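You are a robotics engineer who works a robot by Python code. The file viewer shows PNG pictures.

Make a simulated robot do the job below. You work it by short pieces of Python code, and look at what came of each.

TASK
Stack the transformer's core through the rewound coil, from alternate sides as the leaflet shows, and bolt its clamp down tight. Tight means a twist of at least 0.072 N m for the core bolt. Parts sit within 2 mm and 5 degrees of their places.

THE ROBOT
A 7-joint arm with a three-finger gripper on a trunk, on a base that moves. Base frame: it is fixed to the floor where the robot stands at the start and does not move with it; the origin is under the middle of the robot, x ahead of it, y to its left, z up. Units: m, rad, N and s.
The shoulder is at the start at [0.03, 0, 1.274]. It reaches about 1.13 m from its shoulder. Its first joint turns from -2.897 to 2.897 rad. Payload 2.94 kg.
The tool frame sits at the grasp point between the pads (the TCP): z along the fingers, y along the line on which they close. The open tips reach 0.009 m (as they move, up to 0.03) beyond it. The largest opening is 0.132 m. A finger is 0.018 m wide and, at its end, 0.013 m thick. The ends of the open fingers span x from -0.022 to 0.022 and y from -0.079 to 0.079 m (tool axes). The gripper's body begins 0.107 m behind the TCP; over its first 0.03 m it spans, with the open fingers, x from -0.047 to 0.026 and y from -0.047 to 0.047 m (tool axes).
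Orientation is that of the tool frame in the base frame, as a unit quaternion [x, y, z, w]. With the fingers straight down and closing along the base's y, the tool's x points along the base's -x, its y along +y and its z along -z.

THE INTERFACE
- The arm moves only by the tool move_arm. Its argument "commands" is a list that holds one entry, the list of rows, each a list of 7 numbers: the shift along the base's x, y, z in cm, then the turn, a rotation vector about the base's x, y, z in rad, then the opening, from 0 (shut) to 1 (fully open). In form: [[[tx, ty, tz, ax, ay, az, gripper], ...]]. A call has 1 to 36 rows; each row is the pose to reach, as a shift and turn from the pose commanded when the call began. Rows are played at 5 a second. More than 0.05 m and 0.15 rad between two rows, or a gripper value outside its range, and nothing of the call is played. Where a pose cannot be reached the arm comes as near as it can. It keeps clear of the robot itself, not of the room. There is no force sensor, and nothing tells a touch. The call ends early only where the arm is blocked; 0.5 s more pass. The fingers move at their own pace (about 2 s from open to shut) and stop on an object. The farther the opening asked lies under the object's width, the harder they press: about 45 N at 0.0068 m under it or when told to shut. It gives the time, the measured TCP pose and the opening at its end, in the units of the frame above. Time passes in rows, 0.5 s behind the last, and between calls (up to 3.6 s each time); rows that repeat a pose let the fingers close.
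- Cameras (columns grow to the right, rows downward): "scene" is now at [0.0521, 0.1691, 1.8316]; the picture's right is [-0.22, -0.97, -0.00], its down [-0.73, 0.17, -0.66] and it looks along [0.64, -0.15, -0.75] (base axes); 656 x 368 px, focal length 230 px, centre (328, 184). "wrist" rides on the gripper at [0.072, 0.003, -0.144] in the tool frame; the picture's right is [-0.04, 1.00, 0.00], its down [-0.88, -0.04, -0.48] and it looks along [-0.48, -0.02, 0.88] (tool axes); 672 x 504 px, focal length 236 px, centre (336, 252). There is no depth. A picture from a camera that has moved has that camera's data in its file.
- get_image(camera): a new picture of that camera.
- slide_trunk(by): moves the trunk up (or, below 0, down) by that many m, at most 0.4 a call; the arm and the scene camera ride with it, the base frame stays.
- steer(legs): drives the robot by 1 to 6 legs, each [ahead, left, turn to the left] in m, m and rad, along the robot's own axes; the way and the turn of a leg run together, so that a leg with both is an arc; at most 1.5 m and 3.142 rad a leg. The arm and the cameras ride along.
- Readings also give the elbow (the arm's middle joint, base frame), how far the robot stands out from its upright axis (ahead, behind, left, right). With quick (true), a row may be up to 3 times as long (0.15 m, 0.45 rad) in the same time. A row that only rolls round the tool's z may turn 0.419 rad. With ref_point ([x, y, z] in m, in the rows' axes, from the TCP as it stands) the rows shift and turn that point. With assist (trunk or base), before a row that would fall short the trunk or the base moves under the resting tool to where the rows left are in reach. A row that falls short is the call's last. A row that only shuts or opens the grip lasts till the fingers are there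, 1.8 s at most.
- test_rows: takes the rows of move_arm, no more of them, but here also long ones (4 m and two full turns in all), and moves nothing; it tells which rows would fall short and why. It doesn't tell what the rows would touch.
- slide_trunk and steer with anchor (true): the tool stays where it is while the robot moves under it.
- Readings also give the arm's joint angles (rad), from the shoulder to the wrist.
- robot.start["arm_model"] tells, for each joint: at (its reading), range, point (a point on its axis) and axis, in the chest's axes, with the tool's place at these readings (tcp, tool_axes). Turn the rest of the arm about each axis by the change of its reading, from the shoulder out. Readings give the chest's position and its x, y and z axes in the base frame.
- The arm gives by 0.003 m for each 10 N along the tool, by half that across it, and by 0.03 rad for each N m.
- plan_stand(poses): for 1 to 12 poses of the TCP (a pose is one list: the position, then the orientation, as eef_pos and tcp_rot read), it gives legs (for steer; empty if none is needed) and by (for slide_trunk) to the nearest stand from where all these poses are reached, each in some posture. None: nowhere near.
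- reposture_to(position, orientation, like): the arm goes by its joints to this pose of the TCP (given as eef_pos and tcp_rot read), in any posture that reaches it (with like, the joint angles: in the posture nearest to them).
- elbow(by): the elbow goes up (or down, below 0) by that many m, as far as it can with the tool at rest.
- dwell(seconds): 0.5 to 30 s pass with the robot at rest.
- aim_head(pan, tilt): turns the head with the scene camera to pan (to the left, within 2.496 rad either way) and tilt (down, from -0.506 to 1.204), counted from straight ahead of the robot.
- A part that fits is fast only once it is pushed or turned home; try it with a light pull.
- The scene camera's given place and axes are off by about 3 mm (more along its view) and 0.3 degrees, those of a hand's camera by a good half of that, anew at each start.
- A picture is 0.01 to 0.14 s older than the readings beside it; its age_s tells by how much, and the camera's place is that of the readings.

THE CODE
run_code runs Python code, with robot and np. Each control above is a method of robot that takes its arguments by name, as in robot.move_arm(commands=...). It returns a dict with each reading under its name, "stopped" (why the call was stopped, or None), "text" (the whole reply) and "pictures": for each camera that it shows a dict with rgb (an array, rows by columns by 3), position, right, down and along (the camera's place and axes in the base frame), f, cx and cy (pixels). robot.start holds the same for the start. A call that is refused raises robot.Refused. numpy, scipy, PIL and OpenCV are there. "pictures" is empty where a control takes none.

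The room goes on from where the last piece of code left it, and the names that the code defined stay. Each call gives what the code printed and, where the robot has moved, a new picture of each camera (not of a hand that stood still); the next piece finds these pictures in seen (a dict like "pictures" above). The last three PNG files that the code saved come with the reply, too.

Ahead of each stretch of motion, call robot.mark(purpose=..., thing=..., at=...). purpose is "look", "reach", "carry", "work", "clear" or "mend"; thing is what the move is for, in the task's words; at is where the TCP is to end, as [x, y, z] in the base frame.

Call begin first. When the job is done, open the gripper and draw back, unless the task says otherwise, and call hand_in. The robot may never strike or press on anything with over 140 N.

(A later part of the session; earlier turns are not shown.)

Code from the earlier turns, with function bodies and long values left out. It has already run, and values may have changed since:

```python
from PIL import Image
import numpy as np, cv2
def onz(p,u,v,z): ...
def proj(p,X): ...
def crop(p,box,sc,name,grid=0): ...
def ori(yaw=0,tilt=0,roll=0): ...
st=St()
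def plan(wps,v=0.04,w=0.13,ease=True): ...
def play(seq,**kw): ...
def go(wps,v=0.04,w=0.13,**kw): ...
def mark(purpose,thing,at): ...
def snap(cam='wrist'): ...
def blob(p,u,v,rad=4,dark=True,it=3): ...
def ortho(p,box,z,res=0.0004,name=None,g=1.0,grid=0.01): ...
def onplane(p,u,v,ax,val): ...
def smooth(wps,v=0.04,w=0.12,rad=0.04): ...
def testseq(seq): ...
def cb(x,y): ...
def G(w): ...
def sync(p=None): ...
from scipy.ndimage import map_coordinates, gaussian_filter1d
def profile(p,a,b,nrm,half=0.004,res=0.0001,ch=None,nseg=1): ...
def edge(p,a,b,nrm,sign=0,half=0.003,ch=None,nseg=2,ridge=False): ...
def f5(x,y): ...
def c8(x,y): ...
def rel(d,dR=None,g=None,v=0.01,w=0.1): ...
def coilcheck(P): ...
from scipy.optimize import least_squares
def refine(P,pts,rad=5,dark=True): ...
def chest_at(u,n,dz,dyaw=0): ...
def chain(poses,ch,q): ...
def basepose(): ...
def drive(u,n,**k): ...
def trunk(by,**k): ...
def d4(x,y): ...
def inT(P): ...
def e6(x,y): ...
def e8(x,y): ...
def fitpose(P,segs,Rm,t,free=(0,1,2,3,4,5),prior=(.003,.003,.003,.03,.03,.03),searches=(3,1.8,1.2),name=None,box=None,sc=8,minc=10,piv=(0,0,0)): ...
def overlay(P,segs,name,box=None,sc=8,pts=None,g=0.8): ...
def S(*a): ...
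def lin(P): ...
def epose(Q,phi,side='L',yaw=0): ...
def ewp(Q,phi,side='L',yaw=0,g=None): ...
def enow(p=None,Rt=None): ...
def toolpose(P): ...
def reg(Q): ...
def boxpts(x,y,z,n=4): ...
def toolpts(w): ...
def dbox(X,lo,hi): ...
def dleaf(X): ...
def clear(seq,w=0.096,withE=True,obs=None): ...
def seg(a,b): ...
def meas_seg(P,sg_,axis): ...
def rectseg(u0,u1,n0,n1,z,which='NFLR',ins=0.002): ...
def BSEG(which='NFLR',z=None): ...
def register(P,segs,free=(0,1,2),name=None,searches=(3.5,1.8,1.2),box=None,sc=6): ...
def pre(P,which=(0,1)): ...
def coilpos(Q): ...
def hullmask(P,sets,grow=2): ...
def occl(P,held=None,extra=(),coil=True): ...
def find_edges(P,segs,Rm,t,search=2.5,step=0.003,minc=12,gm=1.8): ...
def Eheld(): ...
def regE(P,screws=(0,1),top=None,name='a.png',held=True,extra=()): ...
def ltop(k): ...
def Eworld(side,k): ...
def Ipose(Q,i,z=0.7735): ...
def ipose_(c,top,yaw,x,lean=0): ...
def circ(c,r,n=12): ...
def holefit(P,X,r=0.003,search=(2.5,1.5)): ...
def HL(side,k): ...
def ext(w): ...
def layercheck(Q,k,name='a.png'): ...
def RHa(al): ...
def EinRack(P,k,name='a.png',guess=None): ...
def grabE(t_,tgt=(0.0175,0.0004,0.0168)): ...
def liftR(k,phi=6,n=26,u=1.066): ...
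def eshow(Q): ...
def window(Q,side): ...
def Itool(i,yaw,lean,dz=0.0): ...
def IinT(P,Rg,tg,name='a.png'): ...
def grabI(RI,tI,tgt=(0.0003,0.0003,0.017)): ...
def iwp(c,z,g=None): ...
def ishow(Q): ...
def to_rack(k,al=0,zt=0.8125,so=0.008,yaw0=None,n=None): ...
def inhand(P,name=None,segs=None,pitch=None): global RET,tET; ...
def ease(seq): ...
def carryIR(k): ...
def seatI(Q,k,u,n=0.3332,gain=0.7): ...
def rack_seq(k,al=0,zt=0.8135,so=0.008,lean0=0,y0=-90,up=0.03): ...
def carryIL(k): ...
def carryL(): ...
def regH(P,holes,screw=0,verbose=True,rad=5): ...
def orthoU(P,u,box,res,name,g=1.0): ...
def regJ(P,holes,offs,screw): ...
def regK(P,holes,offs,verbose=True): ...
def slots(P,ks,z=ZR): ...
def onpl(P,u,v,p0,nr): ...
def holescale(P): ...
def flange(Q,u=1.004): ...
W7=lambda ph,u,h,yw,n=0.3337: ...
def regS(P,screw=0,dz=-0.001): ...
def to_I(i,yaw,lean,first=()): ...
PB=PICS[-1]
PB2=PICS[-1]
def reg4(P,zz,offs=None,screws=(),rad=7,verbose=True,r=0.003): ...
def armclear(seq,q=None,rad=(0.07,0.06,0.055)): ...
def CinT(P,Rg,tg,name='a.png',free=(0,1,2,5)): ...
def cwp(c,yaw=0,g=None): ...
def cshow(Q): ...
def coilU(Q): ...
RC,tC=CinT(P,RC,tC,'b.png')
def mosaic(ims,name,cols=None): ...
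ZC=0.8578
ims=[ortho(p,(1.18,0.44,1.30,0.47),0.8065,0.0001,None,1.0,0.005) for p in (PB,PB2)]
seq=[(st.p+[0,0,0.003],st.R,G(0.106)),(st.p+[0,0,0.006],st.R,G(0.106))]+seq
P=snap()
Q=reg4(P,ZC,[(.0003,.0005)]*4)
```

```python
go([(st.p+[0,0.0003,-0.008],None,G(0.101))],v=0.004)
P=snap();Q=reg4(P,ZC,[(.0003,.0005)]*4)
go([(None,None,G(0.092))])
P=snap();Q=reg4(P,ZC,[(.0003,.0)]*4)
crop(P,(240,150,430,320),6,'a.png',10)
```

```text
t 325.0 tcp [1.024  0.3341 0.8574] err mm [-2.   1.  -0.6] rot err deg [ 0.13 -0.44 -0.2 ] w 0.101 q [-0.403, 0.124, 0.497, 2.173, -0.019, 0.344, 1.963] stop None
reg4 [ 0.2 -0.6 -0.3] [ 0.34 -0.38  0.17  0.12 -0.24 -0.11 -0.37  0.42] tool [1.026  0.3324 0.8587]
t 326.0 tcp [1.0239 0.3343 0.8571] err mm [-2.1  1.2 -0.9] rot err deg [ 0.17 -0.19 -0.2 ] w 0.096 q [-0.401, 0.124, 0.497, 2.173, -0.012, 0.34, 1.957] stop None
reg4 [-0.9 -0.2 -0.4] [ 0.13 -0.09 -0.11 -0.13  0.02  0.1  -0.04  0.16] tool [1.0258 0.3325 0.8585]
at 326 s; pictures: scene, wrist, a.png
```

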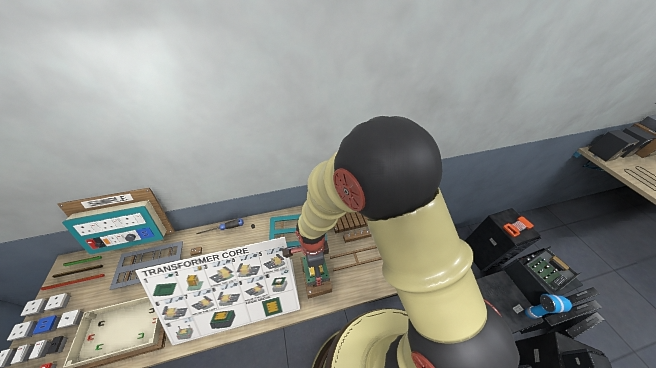

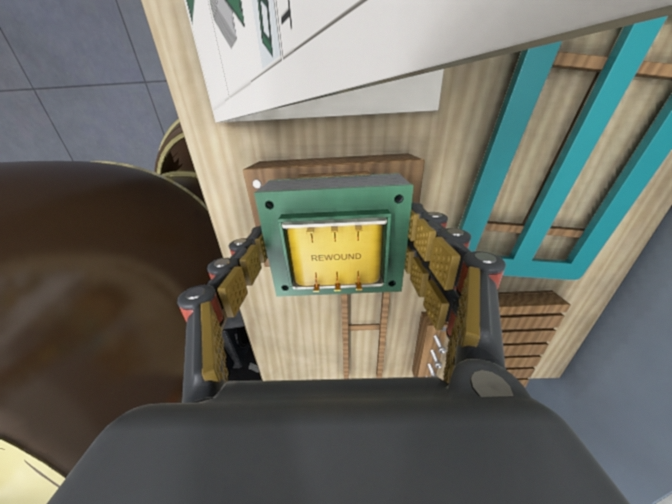

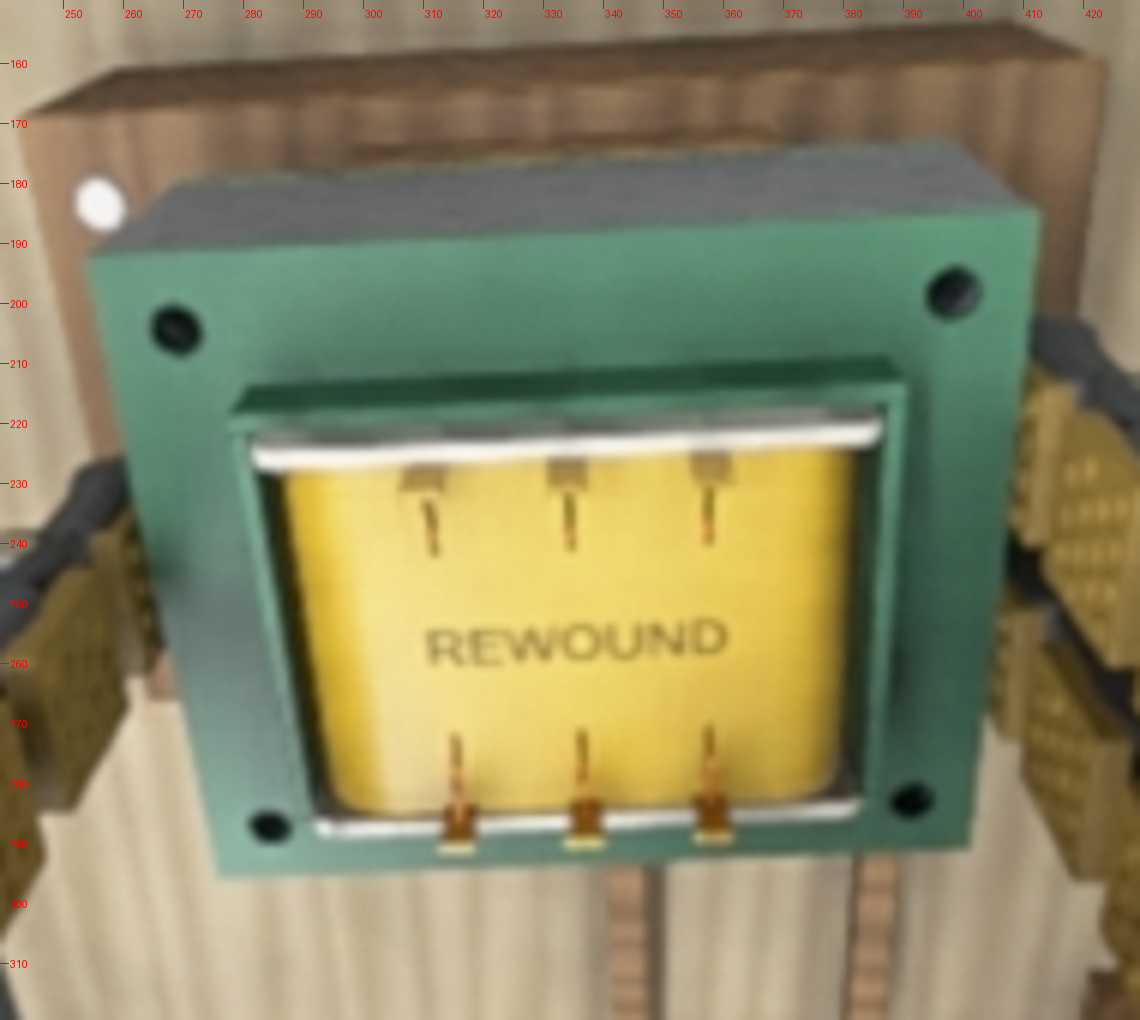

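```python
BOLT=[np.array([u,0.4549,0.8065]) for u in (1.1978,1.2263,1.2547,1.2833)]
tB0=np.array([0.00635,0.0004,0.0208])
def to_bolt(i,first):
    p=BOLT[i]-ori(-90)@tB0
    mark("reach","core bolt",p)
    seq=ease(smooth(list(first)+[(p+[-0.012,-0.008,0.06],ori(-90),G(0.022)),(p+[0,0,0.012],ori(-90),G(0.022))],v=0.03,rad=0.018))
    assert testseq(seq)
    play(seq);P=snap();return P
mark("clear","clamp",st.p+[0,0,0.04])
go([(None,None,G(0.106))]);sync()
P=to_bolt(3,[(st.p+[0.004,0,0.045],ori(-90),G(0.106)),((1.085,0.35,0.92),ori(-90),G(0.09)),((1.17,0.40,0.91),ori(-90),G(0.022))])
print(proj(P,BOLT[3]))
crop(P,(280,130,390,270),8,'a.png',10)
```

```text
t 327.0 tcp [1.0249 0.3342 0.8567] err mm [-1.1  1.1 -1.3] rot err deg [ 0.1  -0.33 -0.2 ] w 0.1058 q [-0.401, 0.126, 0.497, 2.171, -0.014, 0.342, 1.958] stop None
every row is in reach
t 330.9 tcp [1.2908 0.4526 0.8397] err mm [ 1.2 -1.9  0.4] rot err deg [0.11 0.03 0.38] w 0.022 q [0.243, 0.333, 0.459, 1.89, 0.005, 0.456, 1.286] stop None
[336.4175 217.3651]
at 331 s; pictures: scene, wrist, a.png
```

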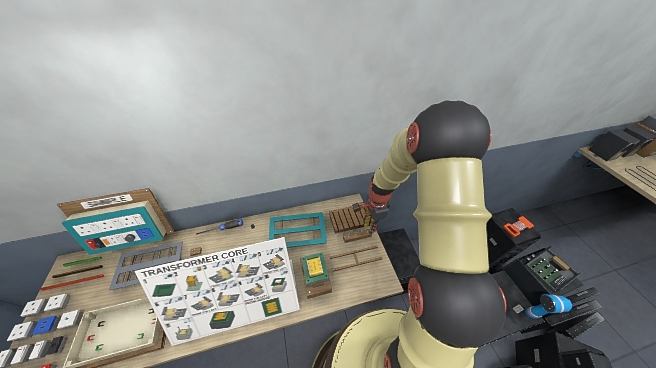

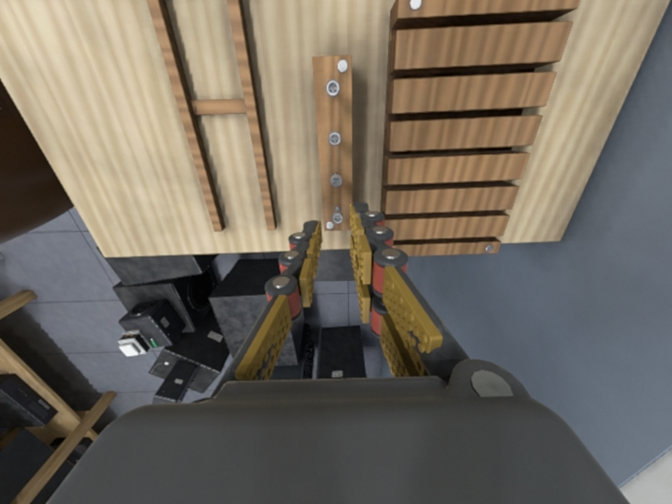

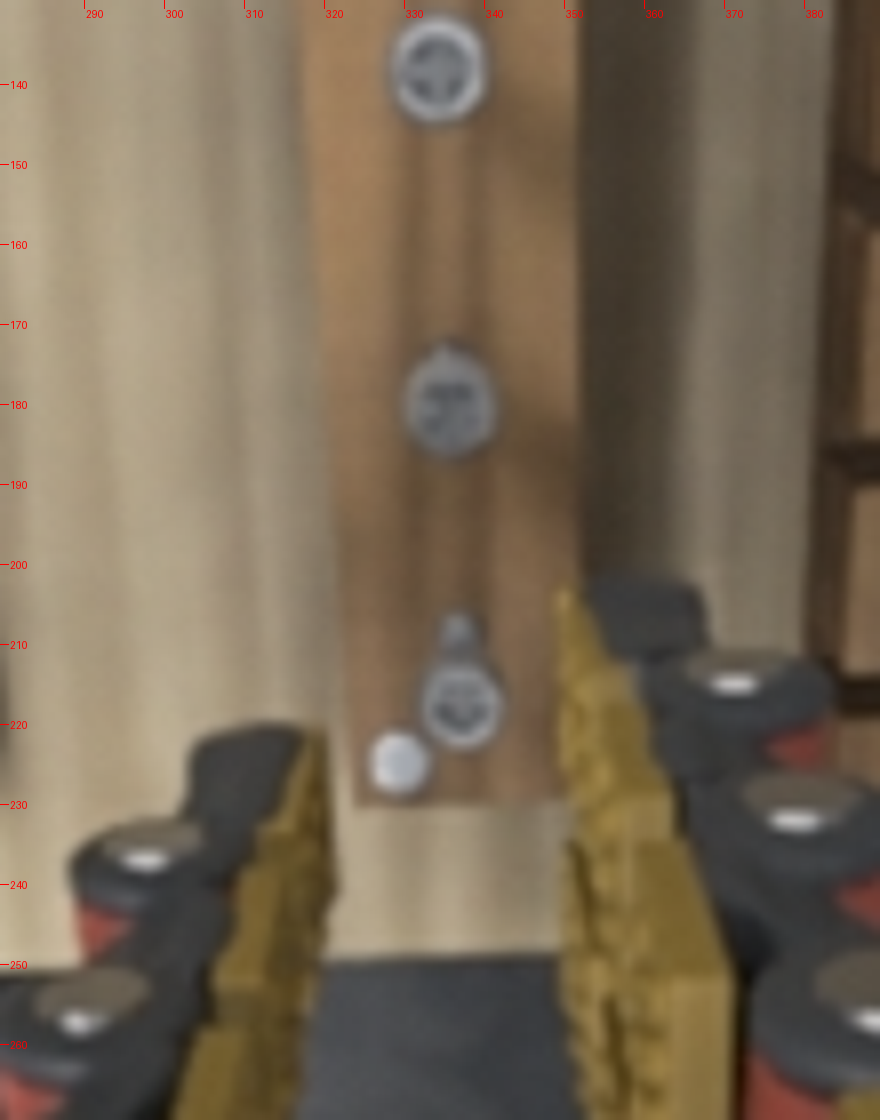

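```python
from scipy.ndimage import map_coordinates
def chan(P,w): return P['rgb'].astype(float)@np.array(w,float)
def ringfit(P,X,r,w=(-1,0,1),angs=None,sign=-1,half=0.0016,its=3,fixr=False):
    """circle in the horizontal plane through X; edge = strongest radial gradient of the given sign"""
    g=chan(P,w);X=np.array(X,float);angs=np.radians(np.arange(0,360,12) if angs is None else angs);s=np.arange(-half,half,0.00005);rr=r
    for _ in range(its):
        pts=[];wt=[]
        for a in angs:
            d=np.array([np.cos(a),np.sin(a),0]);uv=proj(P,X+np.outer(rr+s,d))
            y=gaussian_filter1d(map_coordinates(g,[uv[:,1],uv[:,0]],order=3),4,order=1)*sign;k=np.argmax(y)
            if 0<k<len(s)-1: pts.append((X+(rr+s[k])*d)[:2]);wt.append(y[k])
        pts=np.array(pts)
        f=lambda x:np.r_[(np.linalg.norm(pts-x[:2],axis=1)-x[2])*1000,(x[2]-r)*1000*(30 if fixr else 0.5)]
        so=least_squares(f,[X[0],X[1],rr],loss='soft_l1',f_scale=0.15,x_scale=1e-3);X[:2]=so.x[:2];rr=so.x[2]
    return X,rr,len(pts),np.median(np.abs(so.fun))
def headT(P,X):
    h=ringfit(P,X,0.0042,angs=np.arange(-120,121,10),half=0.002);p,Rt=toolpose(P);t=Rt.T@(h[0]-p)
    print('head',h[0],'r %.2f n %d res %.2f'%(h[1]*1000,h[2],h[3]),'in tool',(t*1000).round(1));return t,h[0]
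for i in range(4): print(ringfit(P,BOLT[i],0.0042,angs=np.arange(-120,121,10),half=0.002))
t,hw=headT(P,BOLT[3])
T_=inT(P)
for uv in ((319.7,220.5),(321.5,240),(350,202.5),(349.7,224),(350.5,235.5),(350,252)): print(uv,(onplane(T_,*uv,2,0.0288)*1000).round(1))
```

```text
(array([1.1985, 0.4553, 0.8065]), np.float64(0.004461257654739871), 25, np.float64(0.05319661903865598))
(array([1.2267, 0.4553, 0.8065]), np.float64(0.004411499007315593), 25, np.float64(0.09127285918999854))
(array([1.2548, 0.4555, 0.8065]), np.float64(0.004465560948337138), 25, np.float64(0.0744526663178876))
(array([1.2836, 0.4556, 0.8065]), np.float64(0.004387531938175613), 25, np.float64(0.15025242053775134))
head [1.2836 0.4556 0.8065] r 4.39 n 25 res 0.15 in tool [ 8.2  2.1 35.3]
(319.7, 220.5) [  8.9 -11.4  28.8]
(321.5, 240) [ -7.7 -11.2  28.8]
(350, 202.5) [22.  12.1 28.8]
(349.7, 224) [ 5.  11.6 28.8]
(350.5, 235.5) [-4.8 12.1 28.8]
(350, 252) [-19.7  11.5  28.8]
at 331 s; pictures: none, as the robot has not moved
```

```python
tB0=np.array([0.0068,0.0003,0.0208])
def lower_on(t,g=0.018,gain=(0.9,0.7,1.0)):
    d=st.R@((t-tB0)*np.array(gain))
    play(ease(plan([(st.p+d,None,G(g))],v=0.008)));P=snap();return P
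P=lower_on(t)
def regB(P,ks):
    uv=np.array([proj(P,ringfit(P,BOLT[k],0.0043,angs=np.arange(-120,121,10),half=0.0022)[0]) for k in ks]);pts=np.array([BOLT[k] for k in ks])
    def f(x):
        Z=dict(P);Z['position']=P['position']+x;return (proj(Z,pts)-uv).ravel()
    s=least_squares(f,np.zeros(3),x_scale=1e-3);Q=dict(P);Q['position']=P['position']+s.x;print('regB',(s.x*1000).round(1),s.fun.round(2));return Q
t,hw=headT(P,BOLT[3]);Q=regB(P,(0,1,2,3));t,hw=headT(Q,BOLT[3])
crop(P,(280,130,390,270),8,'a.png',10)
```

```text
t 332.3 tcp [1.2872 0.4567 0.825 ] err mm [-1.3  0.9  0.2] rot err deg [-0.17  0.19  0.38] w 0.0183 q [0.237, 0.363, 0.469, 1.871, 0.003, 0.436, 1.293] stop None
head [1.2835 0.4546 0.8065] r 4.43 n 25 res 0.11 in tool [ 6.8 -0.8 19.2]
regB [-0.7  0.5  1.8] [ 0.23 -0.11  0.04  0.04 -0.2   0.34 -0.12 -0.27]
head [1.2835 0.455  0.8065] r 4.48 n 25 res 0.12 in tool [ 6.1 -0.8 21. ]
at 332 s; pictures: scene, wrist, a.png
```

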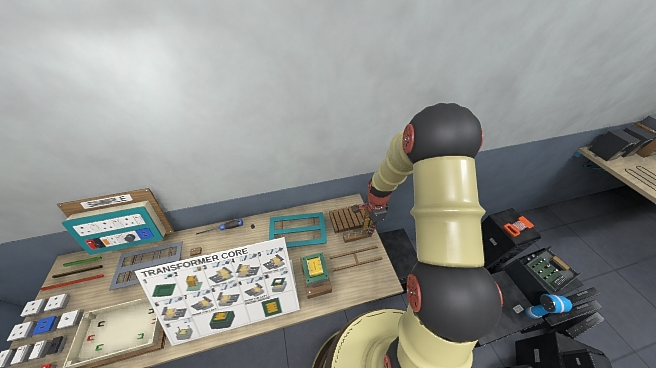

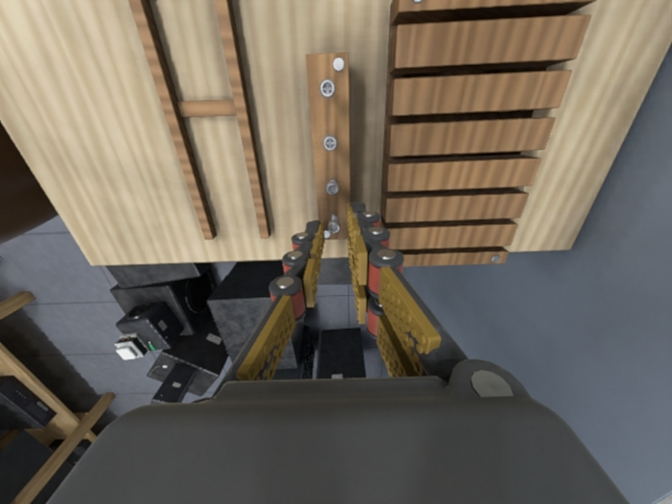

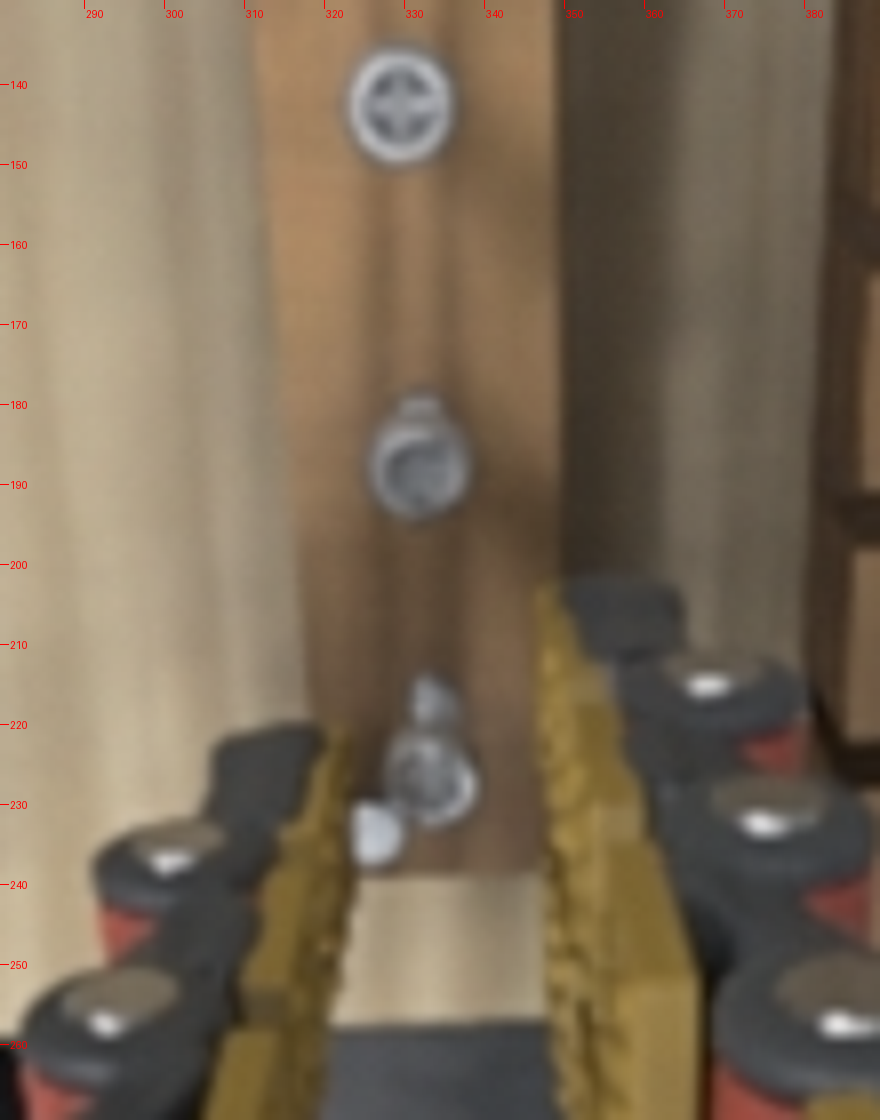

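```python
go([(st.p+st.R@np.array([-0.0004,-0.0006,0]),None,G(0.013))]);go([(None,None,G(0.004))])
P=snap();PBG=P;Q=regB(P,(0,1,2))
a=crop(P,(305,190,365,250),12,'a.png',10)
mark("carry","core bolt",(1.0648,0.3728,0.90))
play(plan([(st.p+[0,0,0.012],None,None),(st.p+[0,0,0.036],None,None)],v=0.012))
P=snap()
b=crop(P,(305,190,365,250),12,'a.png',10);mosaic([a,b],'a.png')
```

```text
t 333.3 tcp [1.2885 0.4551 0.8247] err mm [-0.3 -0.  -0.1] rot err deg [-0.28  0.16  0.38] w 0.0132 q [0.237, 0.363, 0.469, 1.871, 0.003, 0.438, 1.293] stop None
t 334.6 tcp [1.2893 0.4548 0.8237] err mm [ 0.5 -0.4 -1.1] rot err deg [ 0.25 -0.05  0.53] w 0.0088 q [0.237, 0.358, 0.471, 1.876, 0.002, 0.428, 1.295] stop None
regB [-1.4  0.1  2.4] [ 0.19 -0.03  0.02  0.05 -0.25 -0.02]
t 335.6 tcp [1.2891 0.4568 0.8599] err mm [ 0.3  1.6 -0.9] rot err deg [ 0.14 -0.08  0.27] w 0.0088 q [0.237, 0.302, 0.443, 1.894, 0.002, 0.496, 1.295] stop None
at 336 s; pictures: scene, wrist, a.png
```

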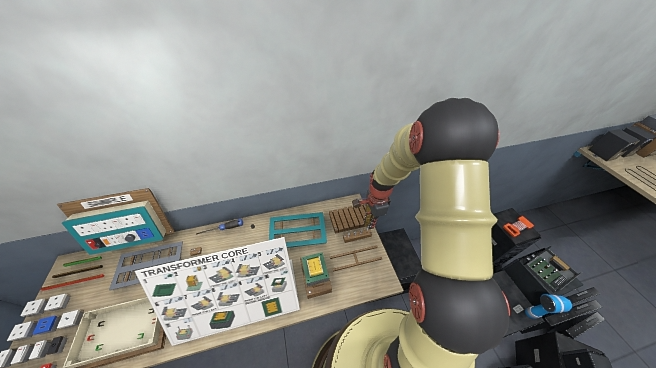

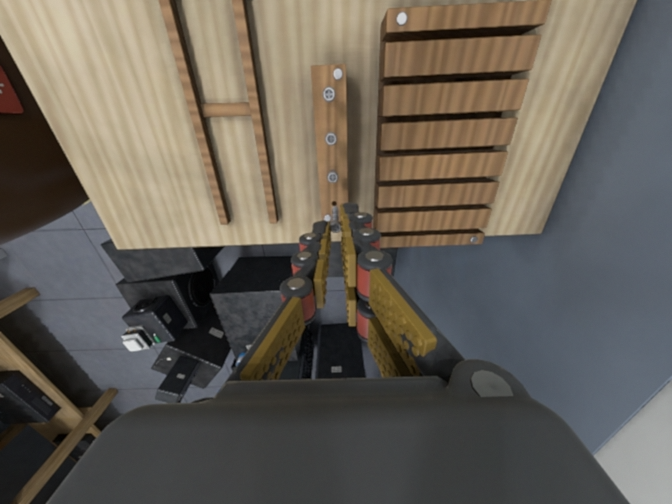

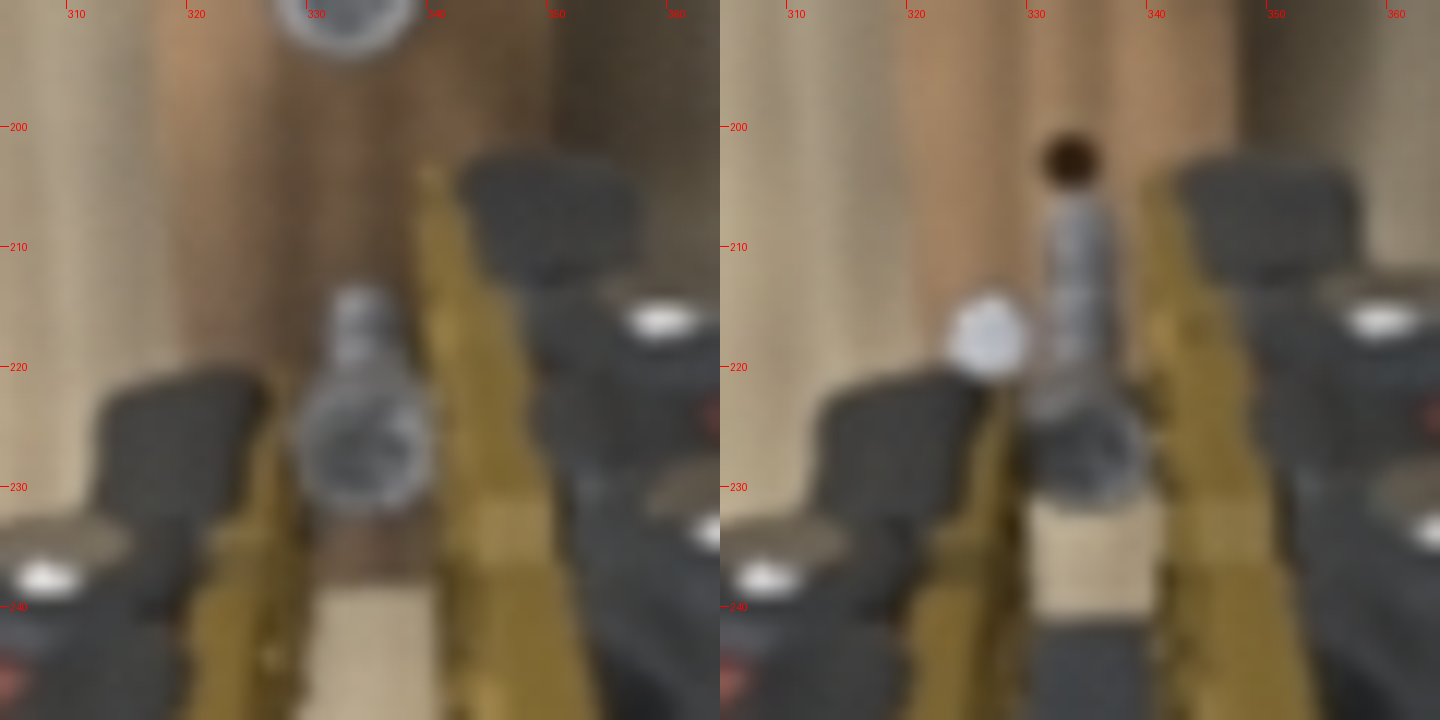

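```python
T_=inT(P);hd=onplane(T_,334.7,226.7,2,0.0205);print(hd*1000)
for L in (0.0225,0.036,0.040,0.044,0.048): print(L,proj(T_,hd+[0.002,0,L]).round(1),proj(T_,hd+[0,0,L]).round(1))
Q=regB(P,(0,1,2));hh=onz(Q,*blob(Q,333.7,202.9,4),0.784);print(hh,toolpose(Q)[0])
g=chan(P,(-1,0,1));print(g[198:215,332:337].mean(1).round());g=chan(PBG,(-1,0,1));print(g[208:220,332:337].mean(1).round())
```

```text
[ 6.6596  0.101  20.5   ]
0.0225 [334.7 214. ] [334.8 216.3]
0.036 [334.8 208.8] [334.9 211. ]
0.04 [334.8 207.4] [334.9 209.6]
0.044 [334.9 206. ] [335.  208.1]
0.048 [334.9 204.7] [335.  206.8]
regB [-0.6  1.8  3.3] [ 0.02 -0.08 -0.04  0.18  0.02 -0.1 ]
[1.2836 0.4551 0.784 ] [1.2902 0.4557 0.8645]
[-57. -56. -53. -46. -40. -36. -35. -33. -27. -17.  -8.  -5.  -4.  -5.  -5.  -4.  -3.]
[-40. -39. -38. -36. -32. -24. -13.  -5.  -2.  -1.  -1.  -2.]
at 336 s; pictures: none, as the robot has not moved
```

```python
LB=0.043;tTip=hd+[0,0.0002,LB]
HC=lambda su,sn: np.array([1.0263+su*.032,0.3332+sn*.04,ZC])
def bwp(X,g=None): return (np.array(X,float)-ori(-90)@tTip,ori(-90),st.g if g is None else g)
def carryB(H,left=False):
    sync();mark("carry","core bolt",bwp(H+[0,0,-0.018])[0])
    w=[(st.p+[-0.01,-0.003,0.035],ori(-90),st.g),bwp((1.12,(H[1]+0.40)/2,0.885))]
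    w+=[bwp(H+[0.02,0,0.03]),bwp(H+[0,0,0.022]),bwp(H+[0,0,0.006])] if left else [bwp(H+[0.004,0.001,0.02]),bwp(H+[0,0,0.006])]
    seq=ease(smooth(w,v=0.028,rad=0.012));assert testseq(seq);play(seq);return snap()
H=HC(1,1)
P=carryB(H)
crop(P,(290,120,380,250),8,'a.png',10);print(proj(P,H),proj(inT(P),tTip))
```

```text
every row is in reach
t 339.1 tcp [1.0657 0.3707 0.9293] err mm [ 0.8 -2.2  2. ] rot err deg [-0.06  0.22 -0.09] w 0.0088 q [-0.267, 0.023, 0.436, 2.126, 0.012, 0.553, 1.799] stop None
[339.2283 203.8816] [335.1693 208.4863]
at 339 s; pictures: scene, wrist, a.png
```

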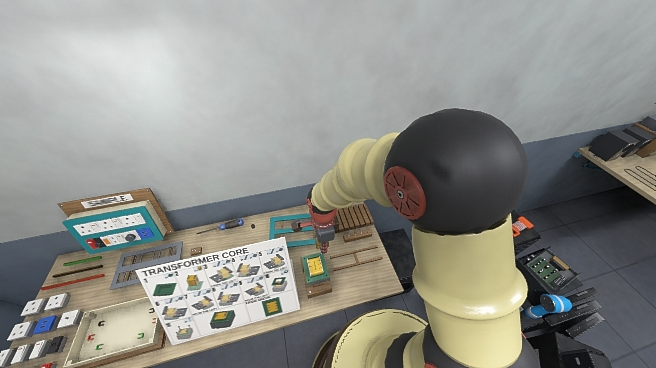

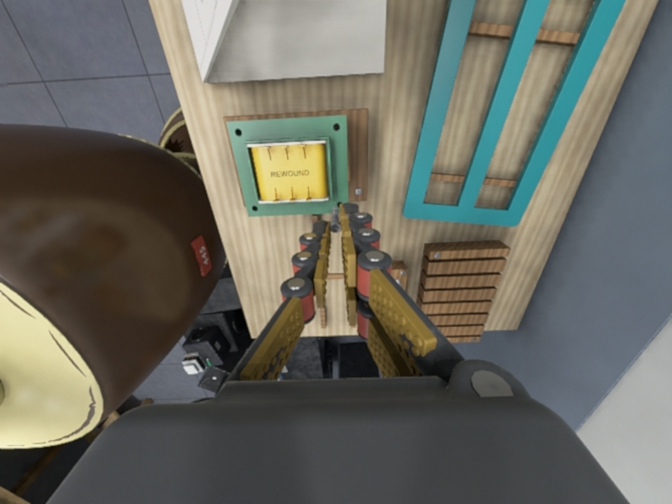

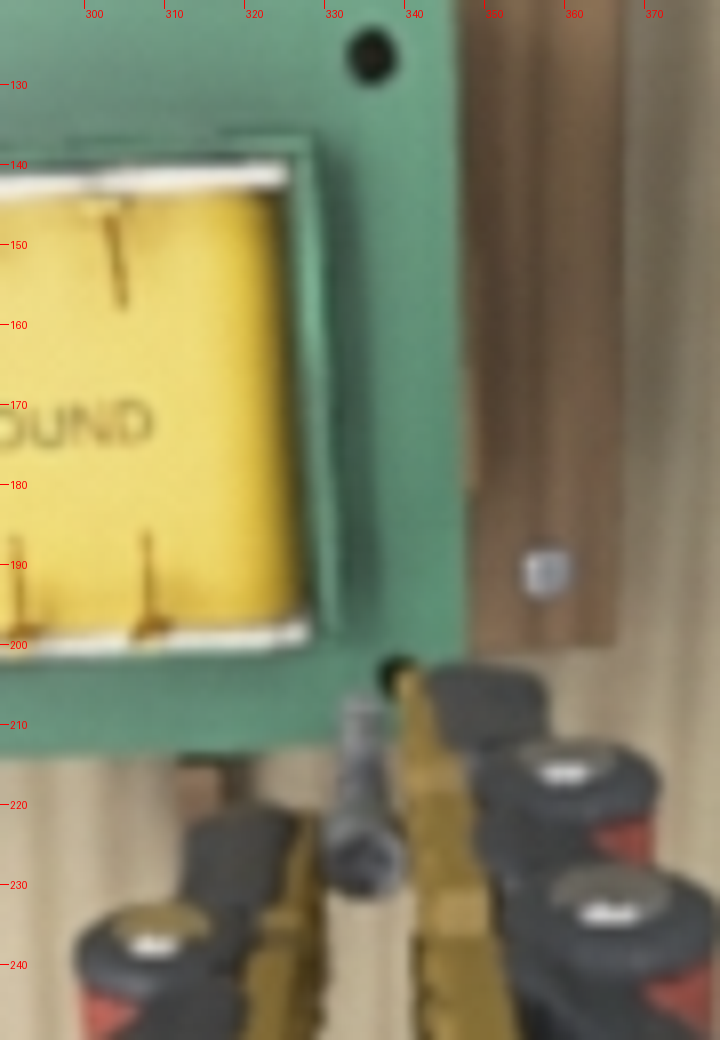

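```python
def clampT(P,free_holes,target,name='a.png'):
    """clamp pose in the picture's frame; returns hole target relative to the tool"""
    su0,sn0=target
    segs=sum([circ(np.array([su*.032,sn*.04,0]),.0028) for su,sn in free_holes],[])
    segs+=[S(-40,-44,0,-40,44,0),S(-36,-48*sn0,0,36,-48*sn0,0)]
    segs+=[S(-36,48*sn0,0,22,48*sn0,0)] if su0>0 else [S(-38,48*sn0,0,-34,48*sn0,0)]
    segs+=[S(40,-44*sn0,0,40,15*sn0,0)]
    Rw,cw=fitpose(P,segs,np.eye(3),np.array([1.0263,0.3332,ZC]),free=(0,1,2,5),searches=(3,1.8,1.2),minc=4,name=name,sc=7)
    Hh=cw+Rw@np.array([su0*.032,sn0*.04,0]);p,Rt=toolpose(P);tip=p+Rt@tTip
    print('hole',Hh,'tip',tip,'hole-tip mm',((Hh-tip)*1000).round(1));return Hh-tip
d=clampT(P,[(-1,-1),(-1,1),(1,-1)],(1,1))
```

```text
fit n 153 rms 0.22 med 0.10 d mm [ 0.28  0.15 -0.22] deg [0.   0.   0.03]
hole [1.0586 0.3734 0.8576] tip [1.0597 0.3694 0.8669] hole-tip mm [-1.1  4.  -9.3]
at 339 s; pictures: a.png
```

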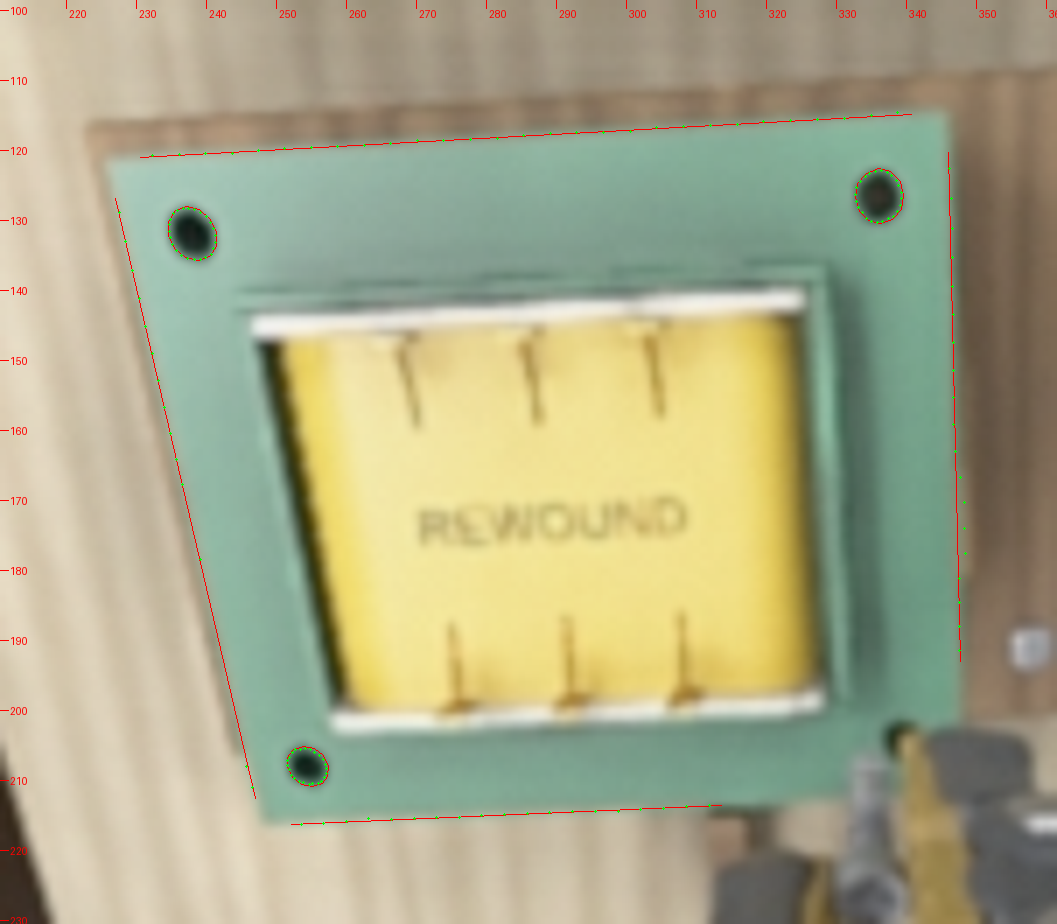

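```python
def tipmeas(P,upd=True,w=(1,-2,1)):
    global tTip
    T_=inT(P);g=chan(P,w)
    ys=np.arange(-0.004,0.00401,0.00005);out=[]
    for dz in (0.003,0.006,0.009):
        uv=proj(T_,tTip+[0,0,-dz]+np.outer(ys,[0,1,0]));y=gaussian_filter1d(map_coordinates(g,[uv[:,1],uv[:,0]],order=3),4,order=1)
        out.append((ys[np.argmax(y)],ys[np.argmin(y)]))
    out=np.array(out);xs=np.arange(-0.002,0.006,0.00005)
    uv=proj(T_,tTip+[0,out.mean(),0]+np.outer(xs,[1,0,0]));y=gaussian_filter1d(map_coordinates(g,[uv[:,1],uv[:,0]],order=3),4,order=1)
    print('sides',(out*1000).round(1).tolist(),'mid %.2f'%(out.mean()*1000),'end %.2f'%(xs[np.argmin(y)]*1000));return out.mean(),xs[np.argmin(y)]
print(tipmeas(P));print(tipmeas(P,w=(1,0,0)))
tTip[1]-=0.0003
d=d+[0,0.0003,0]
play(ease(plan([(st.p+[d[0]*0.9,d[1]*0.7,d[2]+0.004],None,None)],v=0.004)))
P=snap();d=clampT(P,[(-1,-1),(-1,1),(1,-1)],(1,1),None);crop(P,(310,185,360,235),16,'a.png',5)
```

```text
sides [[-3.3, 1.9], [-3.2, 1.5], [-2.5, 2.0]] mid -0.57 end 2.15
(np.float64(-0.0005666666666666875), np.float64(0.002149999999999993))
sides [[3.5, -0.6], [-2.5, -0.5], [-2.4, -0.6]] mid -0.49 end 1.30
(np.float64(-0.000491666666666688), np.float64(0.0012999999999999943))
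t 340.4 tcp [1.0633 0.3745 0.9236] err mm [-0.6 -1.4  1.6] rot err deg [-0.06  0.22 -0.09] w 0.0088 q [-0.267, 0.037, 0.443, 2.117, 0.012, 0.543, 1.799] stop None
fit n 163 rms 0.31 med 0.19 d mm [1.32 0.79 1.7 ] deg [0.   0.   0.11]
hole [1.0595 0.3741 0.8595] tip [1.0595 0.3732 0.8626] hole-tip mm [ 0.   0.9 -3.1]
at 340 s; pictures: scene, wrist, a.png
```

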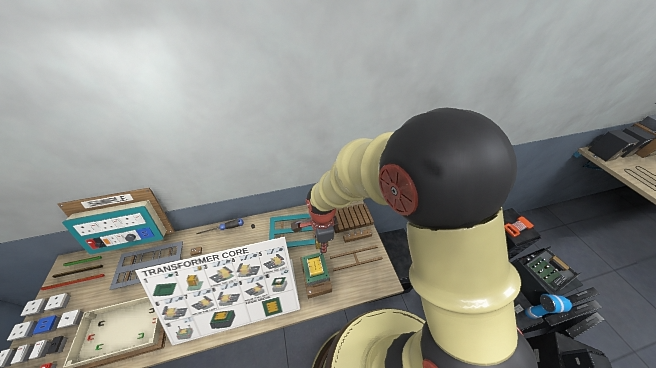

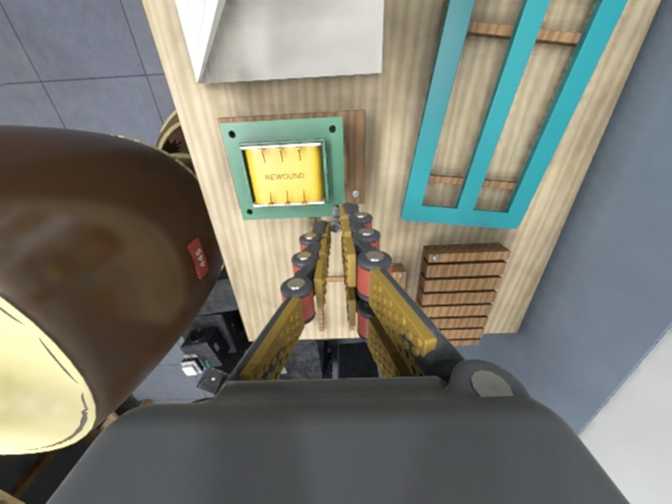

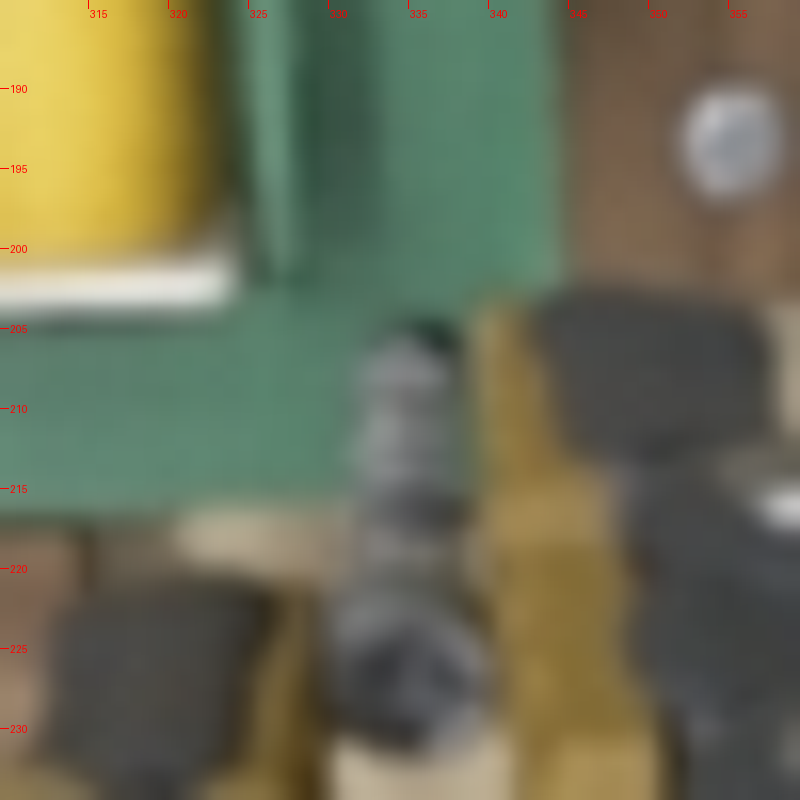

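```python
P0=P
go([(st.p+[0,0.001,-0.001],None,None),(st.p+[0,0.001,-0.009],None,None)],v=0.003)
P=snap();d=clampT(P,[(-1,-1),(-1,1),(1,-1)],(1,1),None)
mosaic([crop(P0,(315,190,355,240),14,'a.png',5),crop(P,(315,190,355,240),14,'a.png',5)],'a.png')
```

```text
t 341.6 tcp [1.0637 0.3754 0.9142] err mm [-0.3 -1.5  1.2] rot err deg [-0.06  0.22 -0.09] w 0.0088 q [-0.265, 0.054, 0.454, 2.11, 0.012, 0.52, 1.798] stop None
fit n 163 rms 0.15 med 0.10 d mm [-0.1  -0.26  1.12] deg [0.   0.   0.22]
hole [1.058  0.3731 0.8589] tip [1.0587 0.3736 0.8526] hole-tip mm [-0.7 -0.6  6.3]
at 342 s; pictures: scene, wrist, a.png
```

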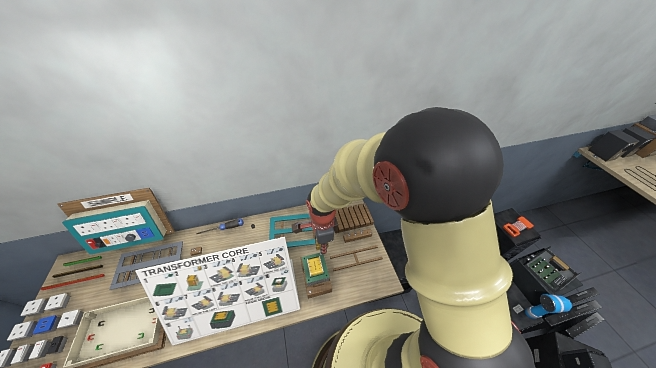

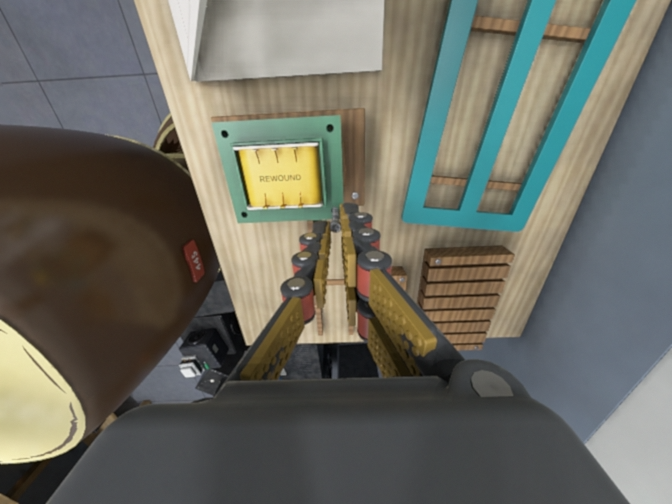

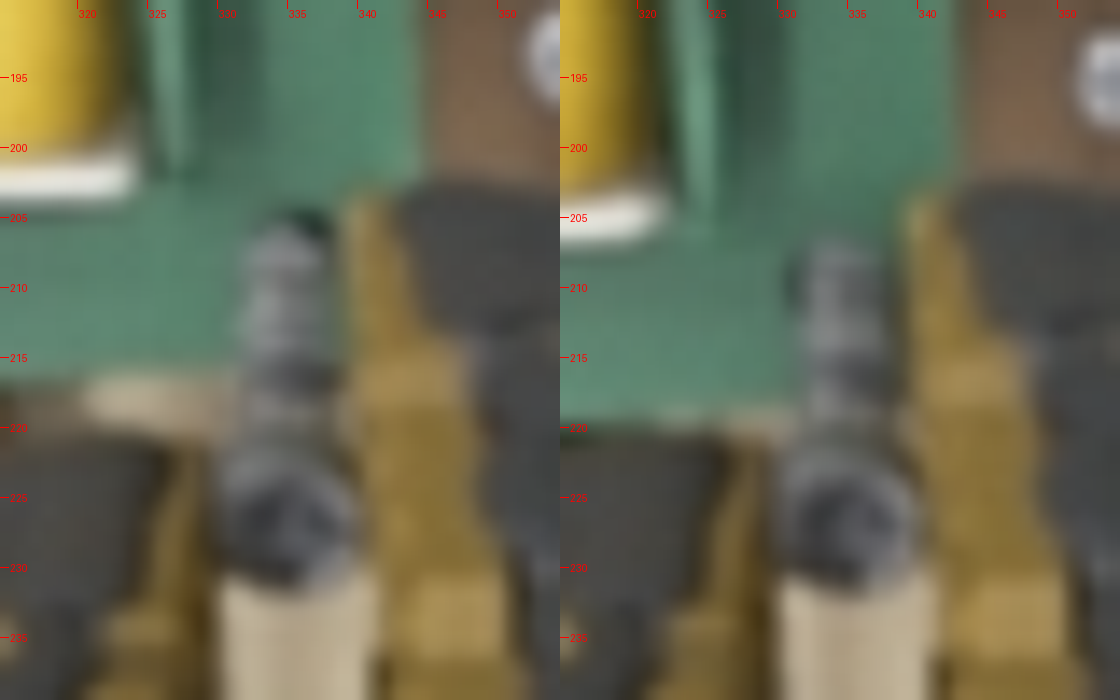

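```python
go([(st.p+[-0.0005,-0.0004,-0.004],None,None),(st.p+[-0.0005,-0.0004,-0.023],None,None)],v=0.005)
P0=snap();d=clampT(P0,[(-1,-1),(-1,1),(1,-1)],(1,1),None)
mark("clear","core bolt",st.p+[0.01,0,0.03])
go([(None,None,G(0.018))])
P=snap();d=clampT(P,[(-1,-1),(-1,1),(1,-1)],(1,1),None)
mosaic([crop(P0,(315,195,355,245),14,'a.png',5),crop(P,(315,195,355,245),14,'a.png',5)],'a.png')
```

```text
t 342.9 tcp [1.0634 0.3763 0.8907] err mm [-0.1 -0.2  0.7] rot err deg [-0.06  0.22 -0.09] w 0.0088 q [-0.269, 0.089, 0.483, 2.1, 0.012, 0.466, 1.799] stop None
fit n 162 rms 0.14 med 0.10 d mm [-0.2  -0.13  0.35] deg [0.  0.  0.6]
hole [1.0577 0.3734 0.8581] tip [1.0579 0.3737 0.8291] hole-tip mm [-0.2 -0.3 29.1]
t 343.7 tcp [1.0632 0.3759 0.8912] err mm [-0.3 -0.6  1.2] rot err deg [-0.14  0.08 -0.09] w 0.0177 q [-0.269, 0.087, 0.483, 2.1, 0.01, 0.468, 1.803] stop None
fit n 163 rms 0.15 med 0.10 d mm [-0.18 -0.08  0.42] deg [0.   0.   0.58]
hole [1.0577 0.3734 0.8582] tip [1.0578 0.3734 0.8297] hole-tip mm [-0.  -0.  28.6]
at 344 s; pictures: scene, wrist, a.png
```

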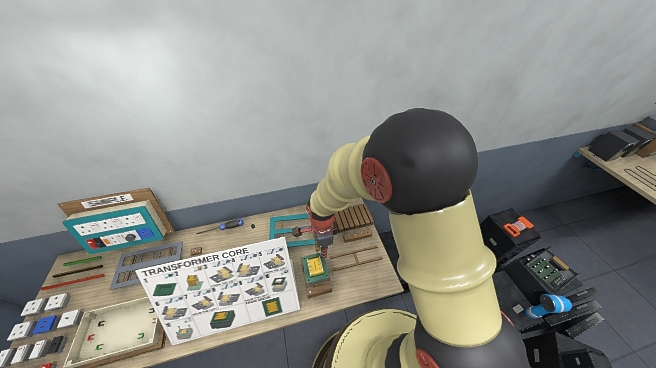

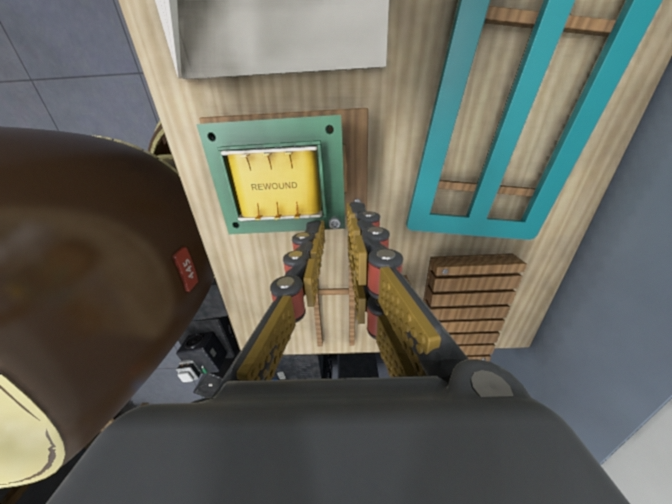

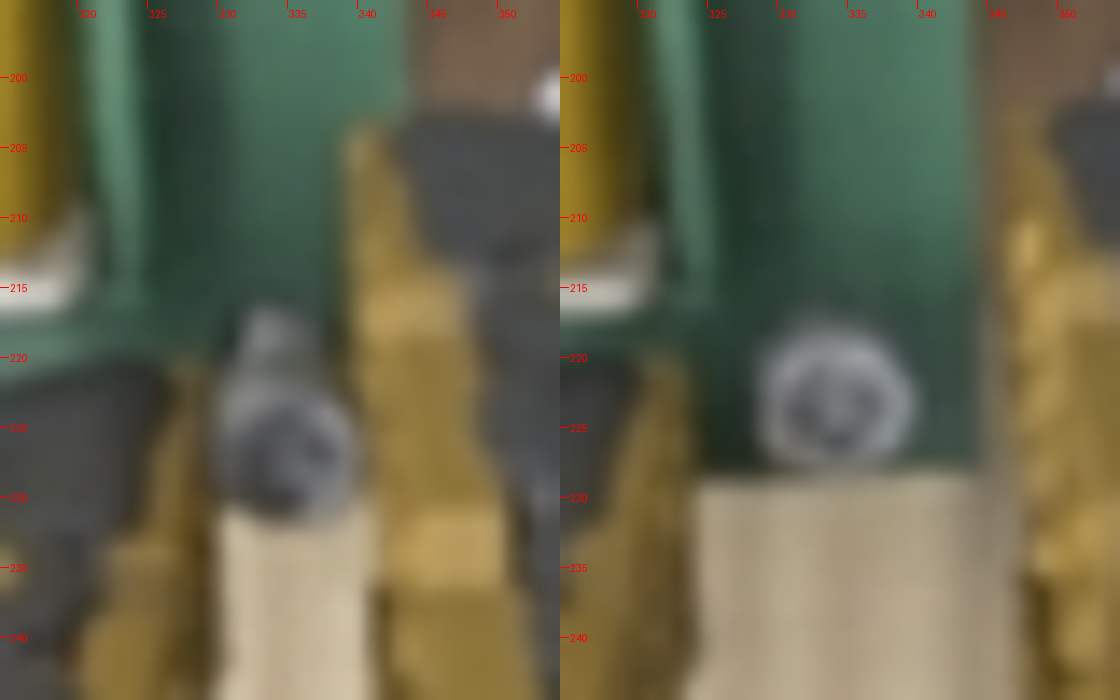

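```python
sync()
P=to_bolt(2,[(st.p+[0.004,0,0.025],ori(-90),G(0.022)),((1.15,0.41,0.91),ori(-90),G(0.022))])
Q=regB(P,(0,1,2));t,hw=headT(P,BOLT[2]);t2,hw=headT(Q,BOLT[2])
P=lower_on((t+t2)/2)
Q=regB(P,(0,1,2));t,hw=headT(P,BOLT[2]);t2,hw=headT(Q,BOLT[2])
crop(P,(280,130,390,270),8,'a.png',10)
```

```text
every row is in reach
t 346.8 tcp [1.262  0.454  0.8393] err mm [ 0.5 -0.6  0. ] rot err deg [-0.14  0.08 -0.09] w 0.0216 q [0.185, 0.304, 0.499, 1.878, 0.007, 0.461, 1.349] stop None
regB [-0.2  0.7  1.6] [ 0.05 -0.14 -0.    0.33 -0.06 -0.19]
head [1.2545 0.4542 0.8065] r 4.48 n 25 res 0.09 in tool [ 8.5  2.1 33.4]
head [1.2549 0.4549 0.8065] r 4.52 n 25 res 0.10 in tool [ 7.9  2.1 34.9]
t 348.2 tcp [1.2613 0.4558 0.8258] err mm [ 1.1 -0.  -0.1] rot err deg [ 0.11  0.03 -0.2 ] w 0.0175 q [0.182, 0.326, 0.511, 1.868, 0.003, 0.431, 1.358] stop None
regB [-0.7  1.9 -0.7] [ 0.08 -0.22 -0.03  0.51 -0.06 -0.3 ]
head [1.2559 0.453  0.8065] r 4.40 n 25 res 0.10 in tool [ 6.4 -0.2 20.9]
head [1.2549 0.4549 0.8065] r 4.38 n 25 res 0.10 in tool [ 6.7 -0.2 20.3]
at 348 s; pictures: scene, wrist, a.png
```

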